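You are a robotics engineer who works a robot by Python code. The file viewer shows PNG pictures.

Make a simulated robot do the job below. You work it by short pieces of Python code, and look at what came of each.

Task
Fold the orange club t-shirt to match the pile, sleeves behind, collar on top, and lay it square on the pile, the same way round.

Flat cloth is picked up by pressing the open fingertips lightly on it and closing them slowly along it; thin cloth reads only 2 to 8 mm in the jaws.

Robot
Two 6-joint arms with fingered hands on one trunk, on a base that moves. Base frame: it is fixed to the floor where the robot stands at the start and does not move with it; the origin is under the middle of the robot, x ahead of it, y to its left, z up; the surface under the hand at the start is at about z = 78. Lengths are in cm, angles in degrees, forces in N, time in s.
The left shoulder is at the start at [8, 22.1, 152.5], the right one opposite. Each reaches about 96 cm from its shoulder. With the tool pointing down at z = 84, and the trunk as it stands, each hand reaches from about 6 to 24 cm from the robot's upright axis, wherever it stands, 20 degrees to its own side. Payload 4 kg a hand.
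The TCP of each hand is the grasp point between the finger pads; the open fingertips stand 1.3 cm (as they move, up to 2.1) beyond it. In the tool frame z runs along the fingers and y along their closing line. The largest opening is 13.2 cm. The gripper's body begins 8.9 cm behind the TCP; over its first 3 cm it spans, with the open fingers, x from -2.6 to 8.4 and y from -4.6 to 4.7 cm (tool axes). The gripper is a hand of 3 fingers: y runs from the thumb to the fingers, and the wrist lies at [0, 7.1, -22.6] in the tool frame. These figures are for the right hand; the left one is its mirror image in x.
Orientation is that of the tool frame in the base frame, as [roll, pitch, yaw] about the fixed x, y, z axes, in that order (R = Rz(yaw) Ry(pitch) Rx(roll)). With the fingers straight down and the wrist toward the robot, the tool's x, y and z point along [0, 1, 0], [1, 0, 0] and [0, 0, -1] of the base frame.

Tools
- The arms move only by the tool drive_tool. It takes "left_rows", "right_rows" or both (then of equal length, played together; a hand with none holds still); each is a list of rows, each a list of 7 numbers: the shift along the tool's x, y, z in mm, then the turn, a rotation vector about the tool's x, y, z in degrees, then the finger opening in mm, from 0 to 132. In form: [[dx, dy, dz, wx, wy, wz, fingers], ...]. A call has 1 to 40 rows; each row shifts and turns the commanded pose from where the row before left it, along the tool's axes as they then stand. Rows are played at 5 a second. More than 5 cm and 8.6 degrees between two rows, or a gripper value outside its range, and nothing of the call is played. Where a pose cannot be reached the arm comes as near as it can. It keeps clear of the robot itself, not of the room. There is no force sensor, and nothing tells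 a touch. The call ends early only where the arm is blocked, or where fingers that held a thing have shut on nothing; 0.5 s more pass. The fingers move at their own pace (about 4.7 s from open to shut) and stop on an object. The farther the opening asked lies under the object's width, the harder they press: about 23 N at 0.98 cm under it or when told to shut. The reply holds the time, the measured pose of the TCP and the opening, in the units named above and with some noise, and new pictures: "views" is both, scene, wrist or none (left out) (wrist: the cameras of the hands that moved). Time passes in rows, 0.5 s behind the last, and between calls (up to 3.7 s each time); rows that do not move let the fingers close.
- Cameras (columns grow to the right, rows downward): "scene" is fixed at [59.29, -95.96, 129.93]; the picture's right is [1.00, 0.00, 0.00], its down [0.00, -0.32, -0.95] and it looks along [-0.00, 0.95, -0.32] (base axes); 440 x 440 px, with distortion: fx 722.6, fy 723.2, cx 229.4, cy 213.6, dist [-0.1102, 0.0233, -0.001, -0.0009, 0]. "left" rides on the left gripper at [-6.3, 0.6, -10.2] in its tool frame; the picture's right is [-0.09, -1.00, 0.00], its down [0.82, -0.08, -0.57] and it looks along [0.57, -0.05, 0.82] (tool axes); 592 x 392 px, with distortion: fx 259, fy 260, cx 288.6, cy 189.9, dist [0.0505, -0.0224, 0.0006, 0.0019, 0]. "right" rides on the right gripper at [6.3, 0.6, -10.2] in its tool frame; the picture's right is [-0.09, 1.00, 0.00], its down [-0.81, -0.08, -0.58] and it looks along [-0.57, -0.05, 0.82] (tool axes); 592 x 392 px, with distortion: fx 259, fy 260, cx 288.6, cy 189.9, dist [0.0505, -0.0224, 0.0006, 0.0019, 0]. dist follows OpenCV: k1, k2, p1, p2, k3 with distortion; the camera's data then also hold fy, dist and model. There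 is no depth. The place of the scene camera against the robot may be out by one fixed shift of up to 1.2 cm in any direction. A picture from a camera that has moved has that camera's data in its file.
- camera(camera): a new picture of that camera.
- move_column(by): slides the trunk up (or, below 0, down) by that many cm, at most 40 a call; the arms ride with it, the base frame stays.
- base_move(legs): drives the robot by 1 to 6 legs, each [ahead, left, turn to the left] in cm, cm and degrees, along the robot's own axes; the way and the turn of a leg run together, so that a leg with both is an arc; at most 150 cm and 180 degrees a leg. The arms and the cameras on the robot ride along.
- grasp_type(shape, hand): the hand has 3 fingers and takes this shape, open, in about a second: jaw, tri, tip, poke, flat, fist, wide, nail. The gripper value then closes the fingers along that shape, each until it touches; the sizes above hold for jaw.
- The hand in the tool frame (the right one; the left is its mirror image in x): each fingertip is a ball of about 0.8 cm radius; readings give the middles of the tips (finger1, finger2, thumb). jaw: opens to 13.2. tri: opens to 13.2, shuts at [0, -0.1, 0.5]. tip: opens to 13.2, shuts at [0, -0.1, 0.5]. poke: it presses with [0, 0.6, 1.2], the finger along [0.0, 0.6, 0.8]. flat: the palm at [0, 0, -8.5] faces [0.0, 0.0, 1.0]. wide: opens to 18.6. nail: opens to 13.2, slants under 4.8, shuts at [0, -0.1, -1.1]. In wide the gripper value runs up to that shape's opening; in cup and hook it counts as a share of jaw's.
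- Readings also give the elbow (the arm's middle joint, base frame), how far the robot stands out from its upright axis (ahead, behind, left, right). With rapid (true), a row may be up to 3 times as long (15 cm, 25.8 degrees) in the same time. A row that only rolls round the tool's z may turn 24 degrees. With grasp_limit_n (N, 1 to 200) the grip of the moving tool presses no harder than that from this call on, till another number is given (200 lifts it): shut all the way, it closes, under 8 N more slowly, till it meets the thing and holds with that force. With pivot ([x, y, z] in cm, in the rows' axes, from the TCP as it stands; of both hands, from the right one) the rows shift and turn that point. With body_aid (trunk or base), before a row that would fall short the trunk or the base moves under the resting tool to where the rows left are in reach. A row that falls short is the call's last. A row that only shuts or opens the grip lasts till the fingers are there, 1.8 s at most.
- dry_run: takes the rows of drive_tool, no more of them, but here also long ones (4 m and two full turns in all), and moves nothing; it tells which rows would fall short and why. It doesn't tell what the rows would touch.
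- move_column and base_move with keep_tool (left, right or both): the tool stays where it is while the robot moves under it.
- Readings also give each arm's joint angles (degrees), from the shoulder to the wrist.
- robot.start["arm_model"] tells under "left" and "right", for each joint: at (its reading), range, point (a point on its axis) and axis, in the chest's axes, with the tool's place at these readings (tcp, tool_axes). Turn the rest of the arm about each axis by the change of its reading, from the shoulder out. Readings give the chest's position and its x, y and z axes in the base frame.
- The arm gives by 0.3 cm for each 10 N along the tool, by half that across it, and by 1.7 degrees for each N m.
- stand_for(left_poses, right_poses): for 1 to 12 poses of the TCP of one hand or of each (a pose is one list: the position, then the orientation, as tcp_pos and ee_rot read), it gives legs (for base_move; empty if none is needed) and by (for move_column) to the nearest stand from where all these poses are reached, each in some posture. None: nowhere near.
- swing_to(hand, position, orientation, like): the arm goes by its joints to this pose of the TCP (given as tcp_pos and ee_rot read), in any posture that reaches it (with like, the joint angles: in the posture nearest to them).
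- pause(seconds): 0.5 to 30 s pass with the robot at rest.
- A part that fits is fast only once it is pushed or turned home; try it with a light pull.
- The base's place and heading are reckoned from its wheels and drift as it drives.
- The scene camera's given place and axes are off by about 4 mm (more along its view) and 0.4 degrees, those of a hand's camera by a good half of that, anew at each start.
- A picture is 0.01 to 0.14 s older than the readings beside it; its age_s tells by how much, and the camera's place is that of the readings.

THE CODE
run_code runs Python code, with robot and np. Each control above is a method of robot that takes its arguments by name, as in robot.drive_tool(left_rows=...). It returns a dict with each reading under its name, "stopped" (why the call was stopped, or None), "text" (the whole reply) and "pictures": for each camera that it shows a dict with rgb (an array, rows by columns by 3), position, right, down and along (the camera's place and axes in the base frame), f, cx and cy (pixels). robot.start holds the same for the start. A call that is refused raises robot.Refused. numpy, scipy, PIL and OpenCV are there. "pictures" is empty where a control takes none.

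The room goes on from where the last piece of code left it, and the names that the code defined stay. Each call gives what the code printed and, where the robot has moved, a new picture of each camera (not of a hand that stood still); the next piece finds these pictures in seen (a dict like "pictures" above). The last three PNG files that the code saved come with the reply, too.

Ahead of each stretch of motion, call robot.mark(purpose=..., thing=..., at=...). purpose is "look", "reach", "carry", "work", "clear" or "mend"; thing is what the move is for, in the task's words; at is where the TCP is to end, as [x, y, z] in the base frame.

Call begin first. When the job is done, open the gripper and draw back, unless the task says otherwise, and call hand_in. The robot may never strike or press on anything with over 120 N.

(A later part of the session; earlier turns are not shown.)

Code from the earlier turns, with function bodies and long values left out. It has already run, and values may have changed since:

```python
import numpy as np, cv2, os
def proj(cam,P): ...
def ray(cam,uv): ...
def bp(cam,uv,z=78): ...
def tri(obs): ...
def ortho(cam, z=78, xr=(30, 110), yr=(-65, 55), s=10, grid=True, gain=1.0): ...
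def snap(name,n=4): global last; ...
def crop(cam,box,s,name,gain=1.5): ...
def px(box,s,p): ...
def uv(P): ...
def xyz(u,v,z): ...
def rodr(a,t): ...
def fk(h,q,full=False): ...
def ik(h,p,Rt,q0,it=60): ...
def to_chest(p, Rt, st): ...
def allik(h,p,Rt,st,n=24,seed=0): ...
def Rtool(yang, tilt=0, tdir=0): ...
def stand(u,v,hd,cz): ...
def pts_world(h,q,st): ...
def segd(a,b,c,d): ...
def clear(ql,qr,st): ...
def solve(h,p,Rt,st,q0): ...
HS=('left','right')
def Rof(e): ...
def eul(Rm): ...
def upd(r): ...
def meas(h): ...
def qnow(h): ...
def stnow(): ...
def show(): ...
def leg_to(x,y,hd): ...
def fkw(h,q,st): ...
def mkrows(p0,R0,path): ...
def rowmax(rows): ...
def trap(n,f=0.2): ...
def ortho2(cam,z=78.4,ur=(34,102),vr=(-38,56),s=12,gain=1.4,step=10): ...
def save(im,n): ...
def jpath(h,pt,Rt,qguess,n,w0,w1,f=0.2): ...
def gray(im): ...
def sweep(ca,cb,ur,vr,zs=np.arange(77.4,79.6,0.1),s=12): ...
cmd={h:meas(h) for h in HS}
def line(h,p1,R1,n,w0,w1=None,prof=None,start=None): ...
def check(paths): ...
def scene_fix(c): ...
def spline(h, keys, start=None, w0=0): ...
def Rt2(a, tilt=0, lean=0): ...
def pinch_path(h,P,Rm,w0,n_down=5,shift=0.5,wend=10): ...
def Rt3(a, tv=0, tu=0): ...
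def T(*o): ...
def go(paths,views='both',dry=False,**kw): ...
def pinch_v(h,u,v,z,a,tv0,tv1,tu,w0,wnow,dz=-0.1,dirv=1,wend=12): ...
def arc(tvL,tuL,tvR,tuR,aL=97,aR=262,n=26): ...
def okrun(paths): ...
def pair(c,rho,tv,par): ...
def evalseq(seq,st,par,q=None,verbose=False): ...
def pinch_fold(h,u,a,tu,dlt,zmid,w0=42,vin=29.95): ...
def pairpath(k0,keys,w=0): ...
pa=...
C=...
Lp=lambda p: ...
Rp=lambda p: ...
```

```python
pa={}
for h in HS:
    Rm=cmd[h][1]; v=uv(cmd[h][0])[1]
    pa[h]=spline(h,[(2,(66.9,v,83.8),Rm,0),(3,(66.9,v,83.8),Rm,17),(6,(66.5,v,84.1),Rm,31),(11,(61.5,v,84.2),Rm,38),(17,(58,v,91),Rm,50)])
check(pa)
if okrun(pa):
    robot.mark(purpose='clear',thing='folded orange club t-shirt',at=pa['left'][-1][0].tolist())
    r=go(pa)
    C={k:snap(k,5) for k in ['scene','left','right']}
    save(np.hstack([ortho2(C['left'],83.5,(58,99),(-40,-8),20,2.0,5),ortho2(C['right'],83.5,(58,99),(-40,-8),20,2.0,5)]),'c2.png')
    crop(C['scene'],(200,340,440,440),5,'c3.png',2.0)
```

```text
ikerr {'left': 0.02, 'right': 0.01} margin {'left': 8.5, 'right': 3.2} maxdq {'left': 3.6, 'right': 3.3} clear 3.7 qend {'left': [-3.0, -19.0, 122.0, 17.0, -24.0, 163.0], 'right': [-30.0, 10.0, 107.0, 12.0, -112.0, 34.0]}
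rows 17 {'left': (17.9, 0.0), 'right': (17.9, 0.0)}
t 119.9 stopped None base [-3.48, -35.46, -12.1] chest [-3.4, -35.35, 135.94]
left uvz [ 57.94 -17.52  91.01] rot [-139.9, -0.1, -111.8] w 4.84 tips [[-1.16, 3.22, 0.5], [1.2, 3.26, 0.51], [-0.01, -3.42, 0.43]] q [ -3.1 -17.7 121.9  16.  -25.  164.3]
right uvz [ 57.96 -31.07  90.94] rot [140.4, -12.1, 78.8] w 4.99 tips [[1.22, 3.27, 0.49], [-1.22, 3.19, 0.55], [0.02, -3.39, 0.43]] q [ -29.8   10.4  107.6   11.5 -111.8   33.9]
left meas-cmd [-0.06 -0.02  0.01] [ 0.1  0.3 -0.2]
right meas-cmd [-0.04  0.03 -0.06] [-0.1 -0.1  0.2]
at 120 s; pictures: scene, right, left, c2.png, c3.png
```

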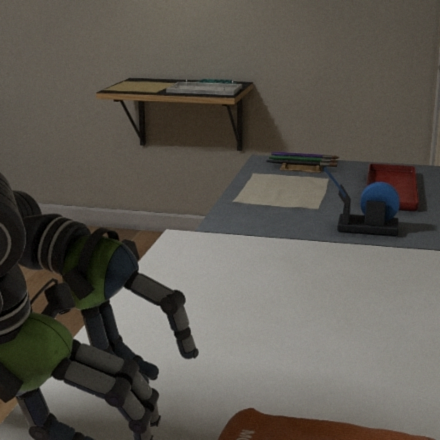

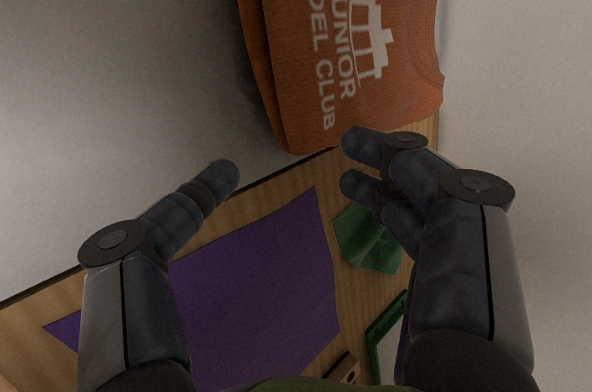

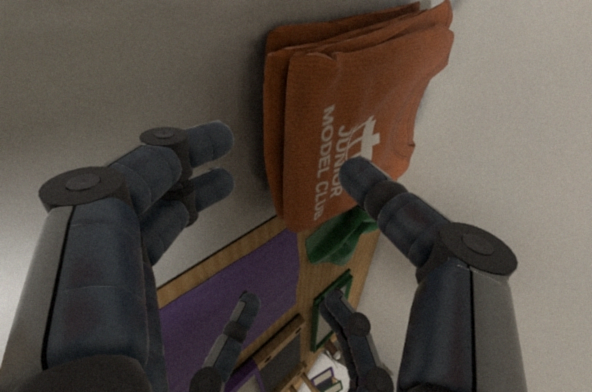

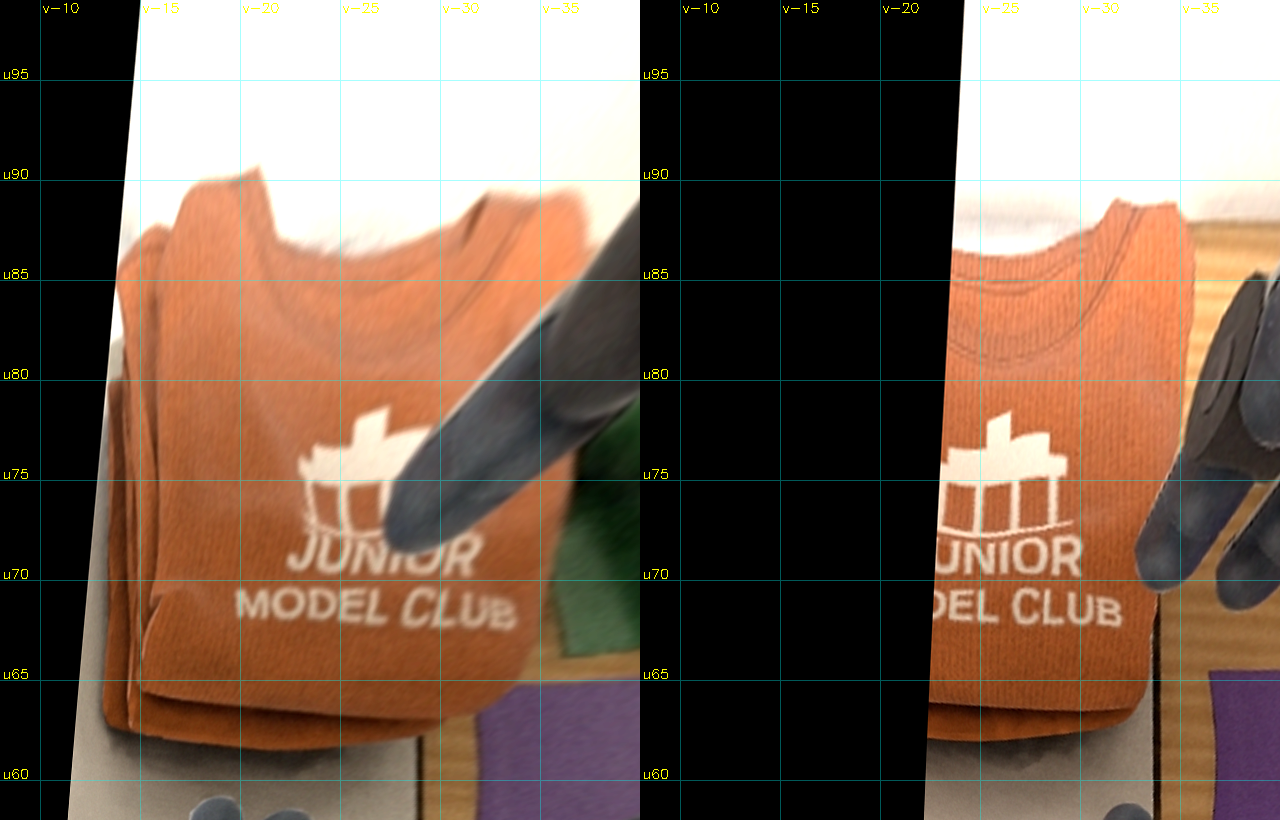

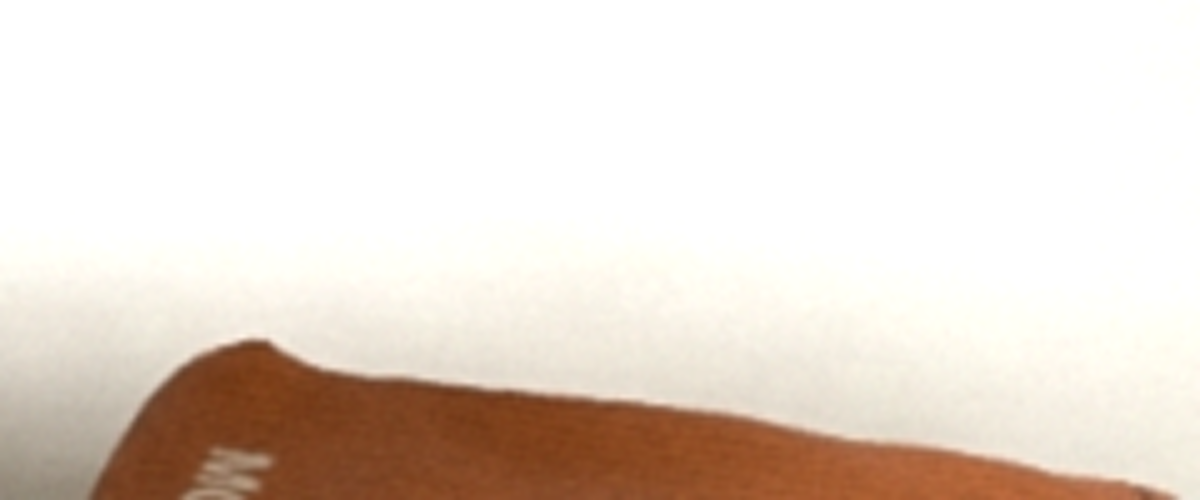

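```python
crop(C['left'],(240,0,470,250),5.5,'c1.png',2.2)
crop(C['right'],(225,0,460,175),5.5,'c2.png',2.0)
```

```text
at 120 s; pictures: c1.png, c2.png
```

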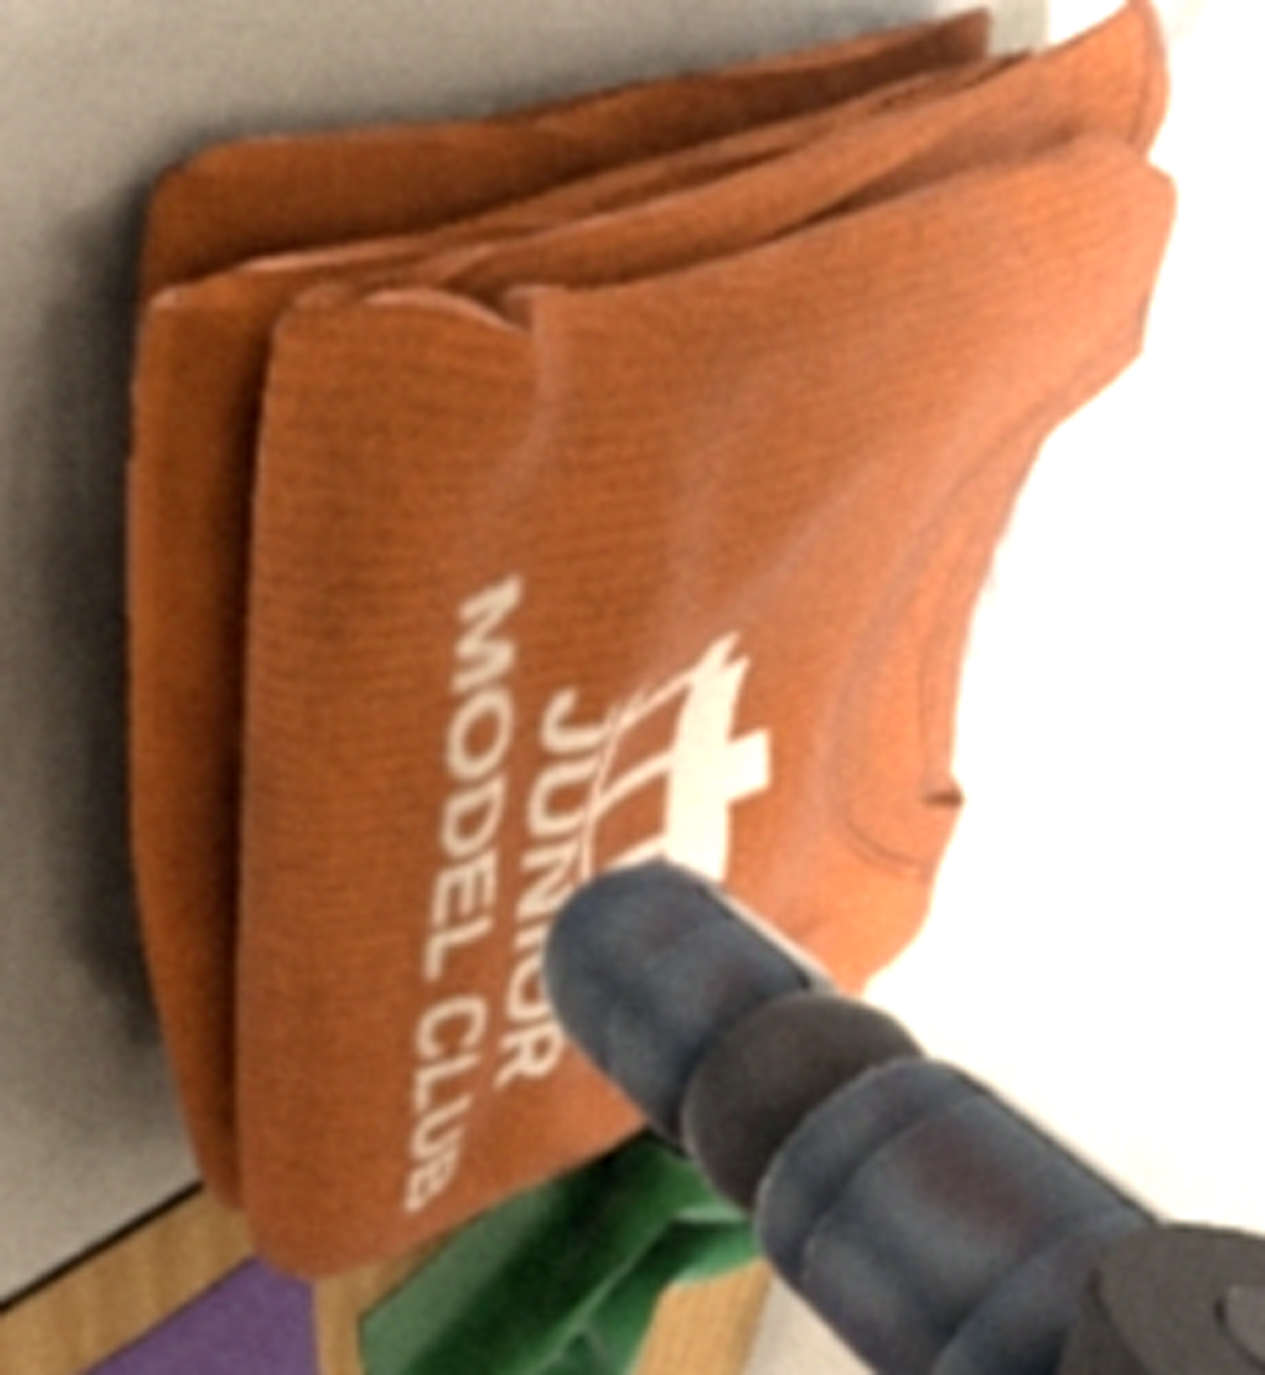

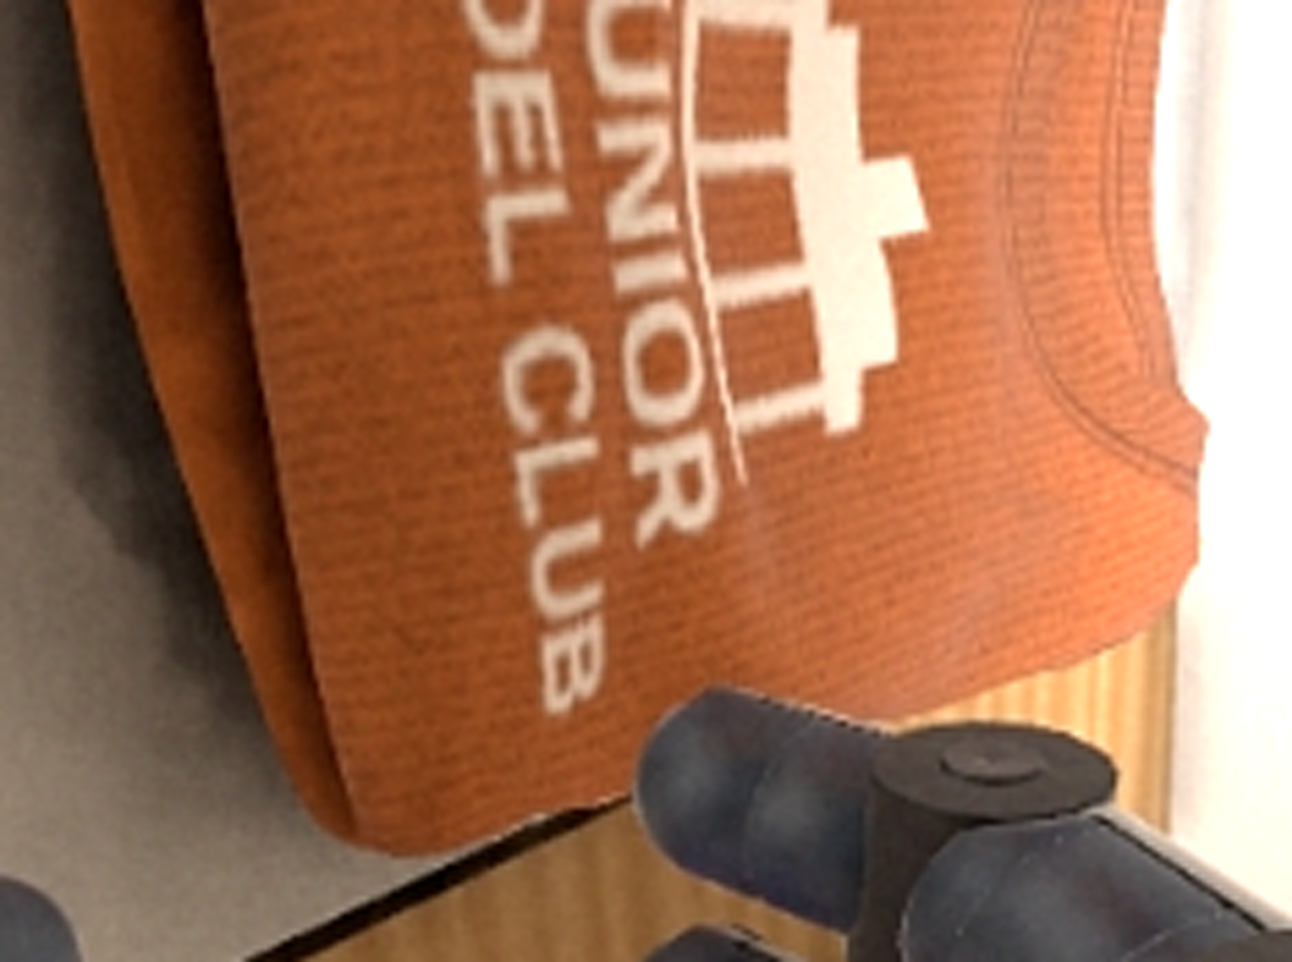

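```python
Lp=lambda p:(C['left'],px((240,0),5.5,p)); Rp=lambda p:(C['right'],px((225,0),5.5,p))
print('collar tip R',T(Lp((962,798)),Rp((1210,428))))
print('logo top',T(Lp((768,785)),Rp((928,228))))
print('L',T(Lp((425,980)),Rp((492,285))))
print('B',T(Lp((405,1212)),Rp((548,715))))
print('R',T(Lp((498,1085)),Rp((640,548))))
print('collar seam R',T(Lp((935,872)),Rp((1198,485))))
for z in (82,82.5,83,83.5,84,84.5):
    print(z,'L',[uv(bp(C['left'],px((240,0),5.5,p),z))[0,:2].round(1).tolist() for p in [(280,320),(245,750),(245,1230),(1175,185),(1140,352),(1140,0),(1168,80)]],'R',[uv(bp(C['right'],px((225,0),5.5,p),z))[0,:2].round(1).tolist() for p in [(210,0),(360,845),(1195,560)]])
print('pile near edge',uv(bp(C['left'],[px((240,0),5.5,p) for p in [(150,310),(130,650),(205,1190)]],80.5)).round(1))
```

```text
collar tip R (array([ 88.6, -31.8,  83.7]), [[0.1, 0.1], [-0.2, 0.1]])
logo top (array([ 77.2, -26.5,  84.3]), [[-0.2, 0.0], [0.2, -0.1]])
L (array([ 66.7, -26. ,  84.6]), [[0.6, 0.0], [-0.8, 0.3]])
B (array([ 66.3, -31.6,  84.9]), [[1.0, -0.0], [-1.4, 0.3]])
R (array([ 68.8, -29.8,  84.7]), [[0.4, 0.0], [-0.5, 0.1]])
collar seam R (array([ 86. , -32.6,  84.7]), [[0.1, 0.1], [-0.2, 0.0]])
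82 L [[65.8, -15.6], [64.8, -21.8], [64.2, -33.0], [93.1, -18.1], [94.4, -22.0], [88.5, -14.2], [90.9, -15.8]] R [[65.1, -22.1], [64.6, -33.3], [92.0, -35.4]]
82.5 L [[65.4, -15.4], [64.4, -21.4], [63.8, -32.3], [91.8, -17.8], [93.1, -21.6], [87.4, -14.1], [89.7, -15.6]] R [[64.7, -22.2], [64.3, -33.1], [90.9, -35.2]]
83 L [[65.0, -15.3], [64.1, -21.1], [63.5, -31.6], [90.6, -17.6], [91.8, -21.2], [86.3, -13.9], [88.6, -15.4]] R [[64.4, -22.3], [63.9, -33.0], [89.8, -35.0]]
83.5 L [[64.5, -15.1], [63.7, -20.7], [63.1, -30.9], [89.3, -17.4], [90.5, -20.9], [85.1, -13.8], [87.4, -15.3]] R [[64.0, -22.4], [63.6, -32.8], [88.7, -34.7]]
84 L [[64.1, -14.9], [63.3, -20.4], [62.7, -30.2], [88.1, -17.1], [89.3, -20.5], [84.0, -13.7], [86.2, -15.1]] R [[63.7, -22.6], [63.2, -32.6], [87.6, -34.5]]
84.5 L [[63.7, -14.8], [62.9, -20.0], [62.4, -29.5], [86.8, -16.9], [88.0, -20.2], [82.9, -13.6], [85.0, -14.9]] R [[63.3, -22.7], [62.9, -32.4], [86.5, -34.2]]
pile near edge [[ 64.7 -15.5  80.5]
 [ 63.8 -20.2  80.5]
 [ 64.3 -33.   80.5]]
at 120 s; pictures: none, as the robot has not moved
```

```python
robot.mark(purpose='clear',thing='folded orange club t-shirt',at=xyz(58,-17.5,105).tolist())
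r=upd(robot.move_column(by=14)); show()
C={k:snap(k,5) for k in ['left','right']}
save(np.hstack([ortho2(C['left'],83.5,(58,99),(-40,-8),20,1.6,5),ortho2(C['right'],83.5,(58,99),(-40,-8),20,1.6,5)]),'c2.png')
```

```text
t 122.1 stopped None base [-3.48, -35.46, -12.1] chest [-3.41, -35.35, 149.92]
left uvz [ 57.88 -17.52 104.97] rot [-139.9, -0.1, -111.8] w 4.84 tips [[-1.16, 3.22, 0.5], [1.2, 3.26, 0.51], [-0.01, -3.42, 0.43]] q [ -3.1 -17.8 122.   16.  -24.9 164.3]
right uvz [ 57.98 -31.08 104.83] rot [140.4, -12.1, 78.9] w 4.99 tips [[1.22, 3.27, 0.49], [-1.22, 3.19, 0.55], [0.02, -3.39, 0.43]] q [ -29.8   10.3  107.4   11.5 -111.7   33.8]
at 122 s; pictures: scene, right, left, c2.png
```

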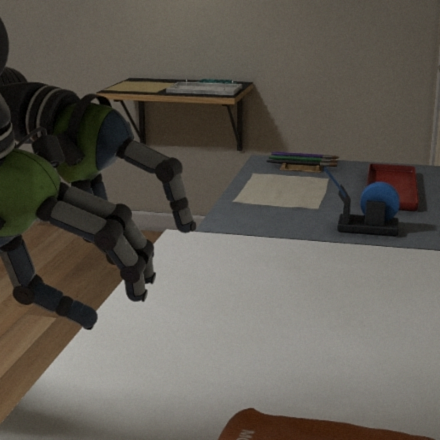

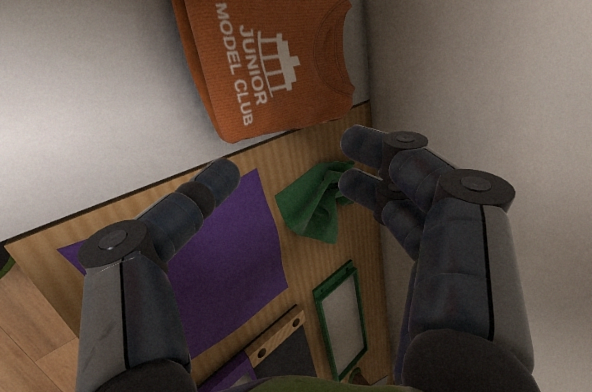

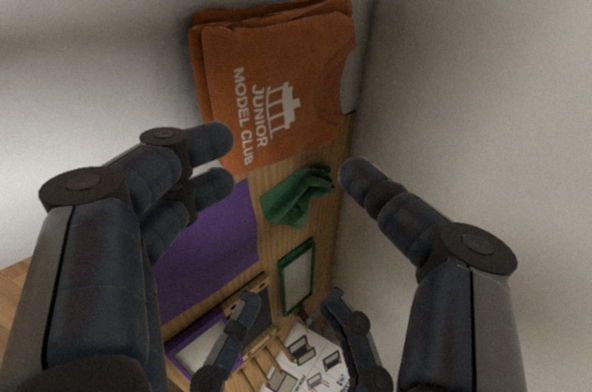

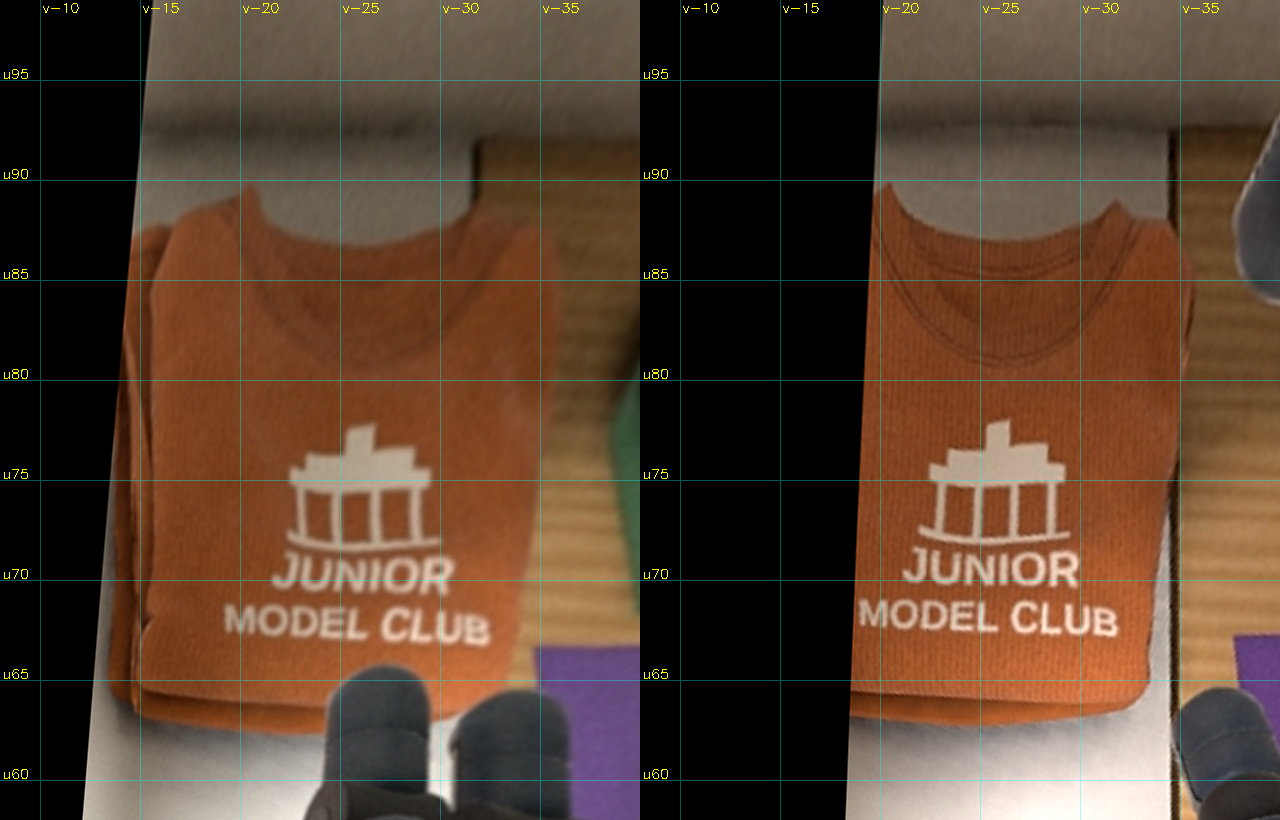

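Request:
hand_in()

```text
Handed in.
```

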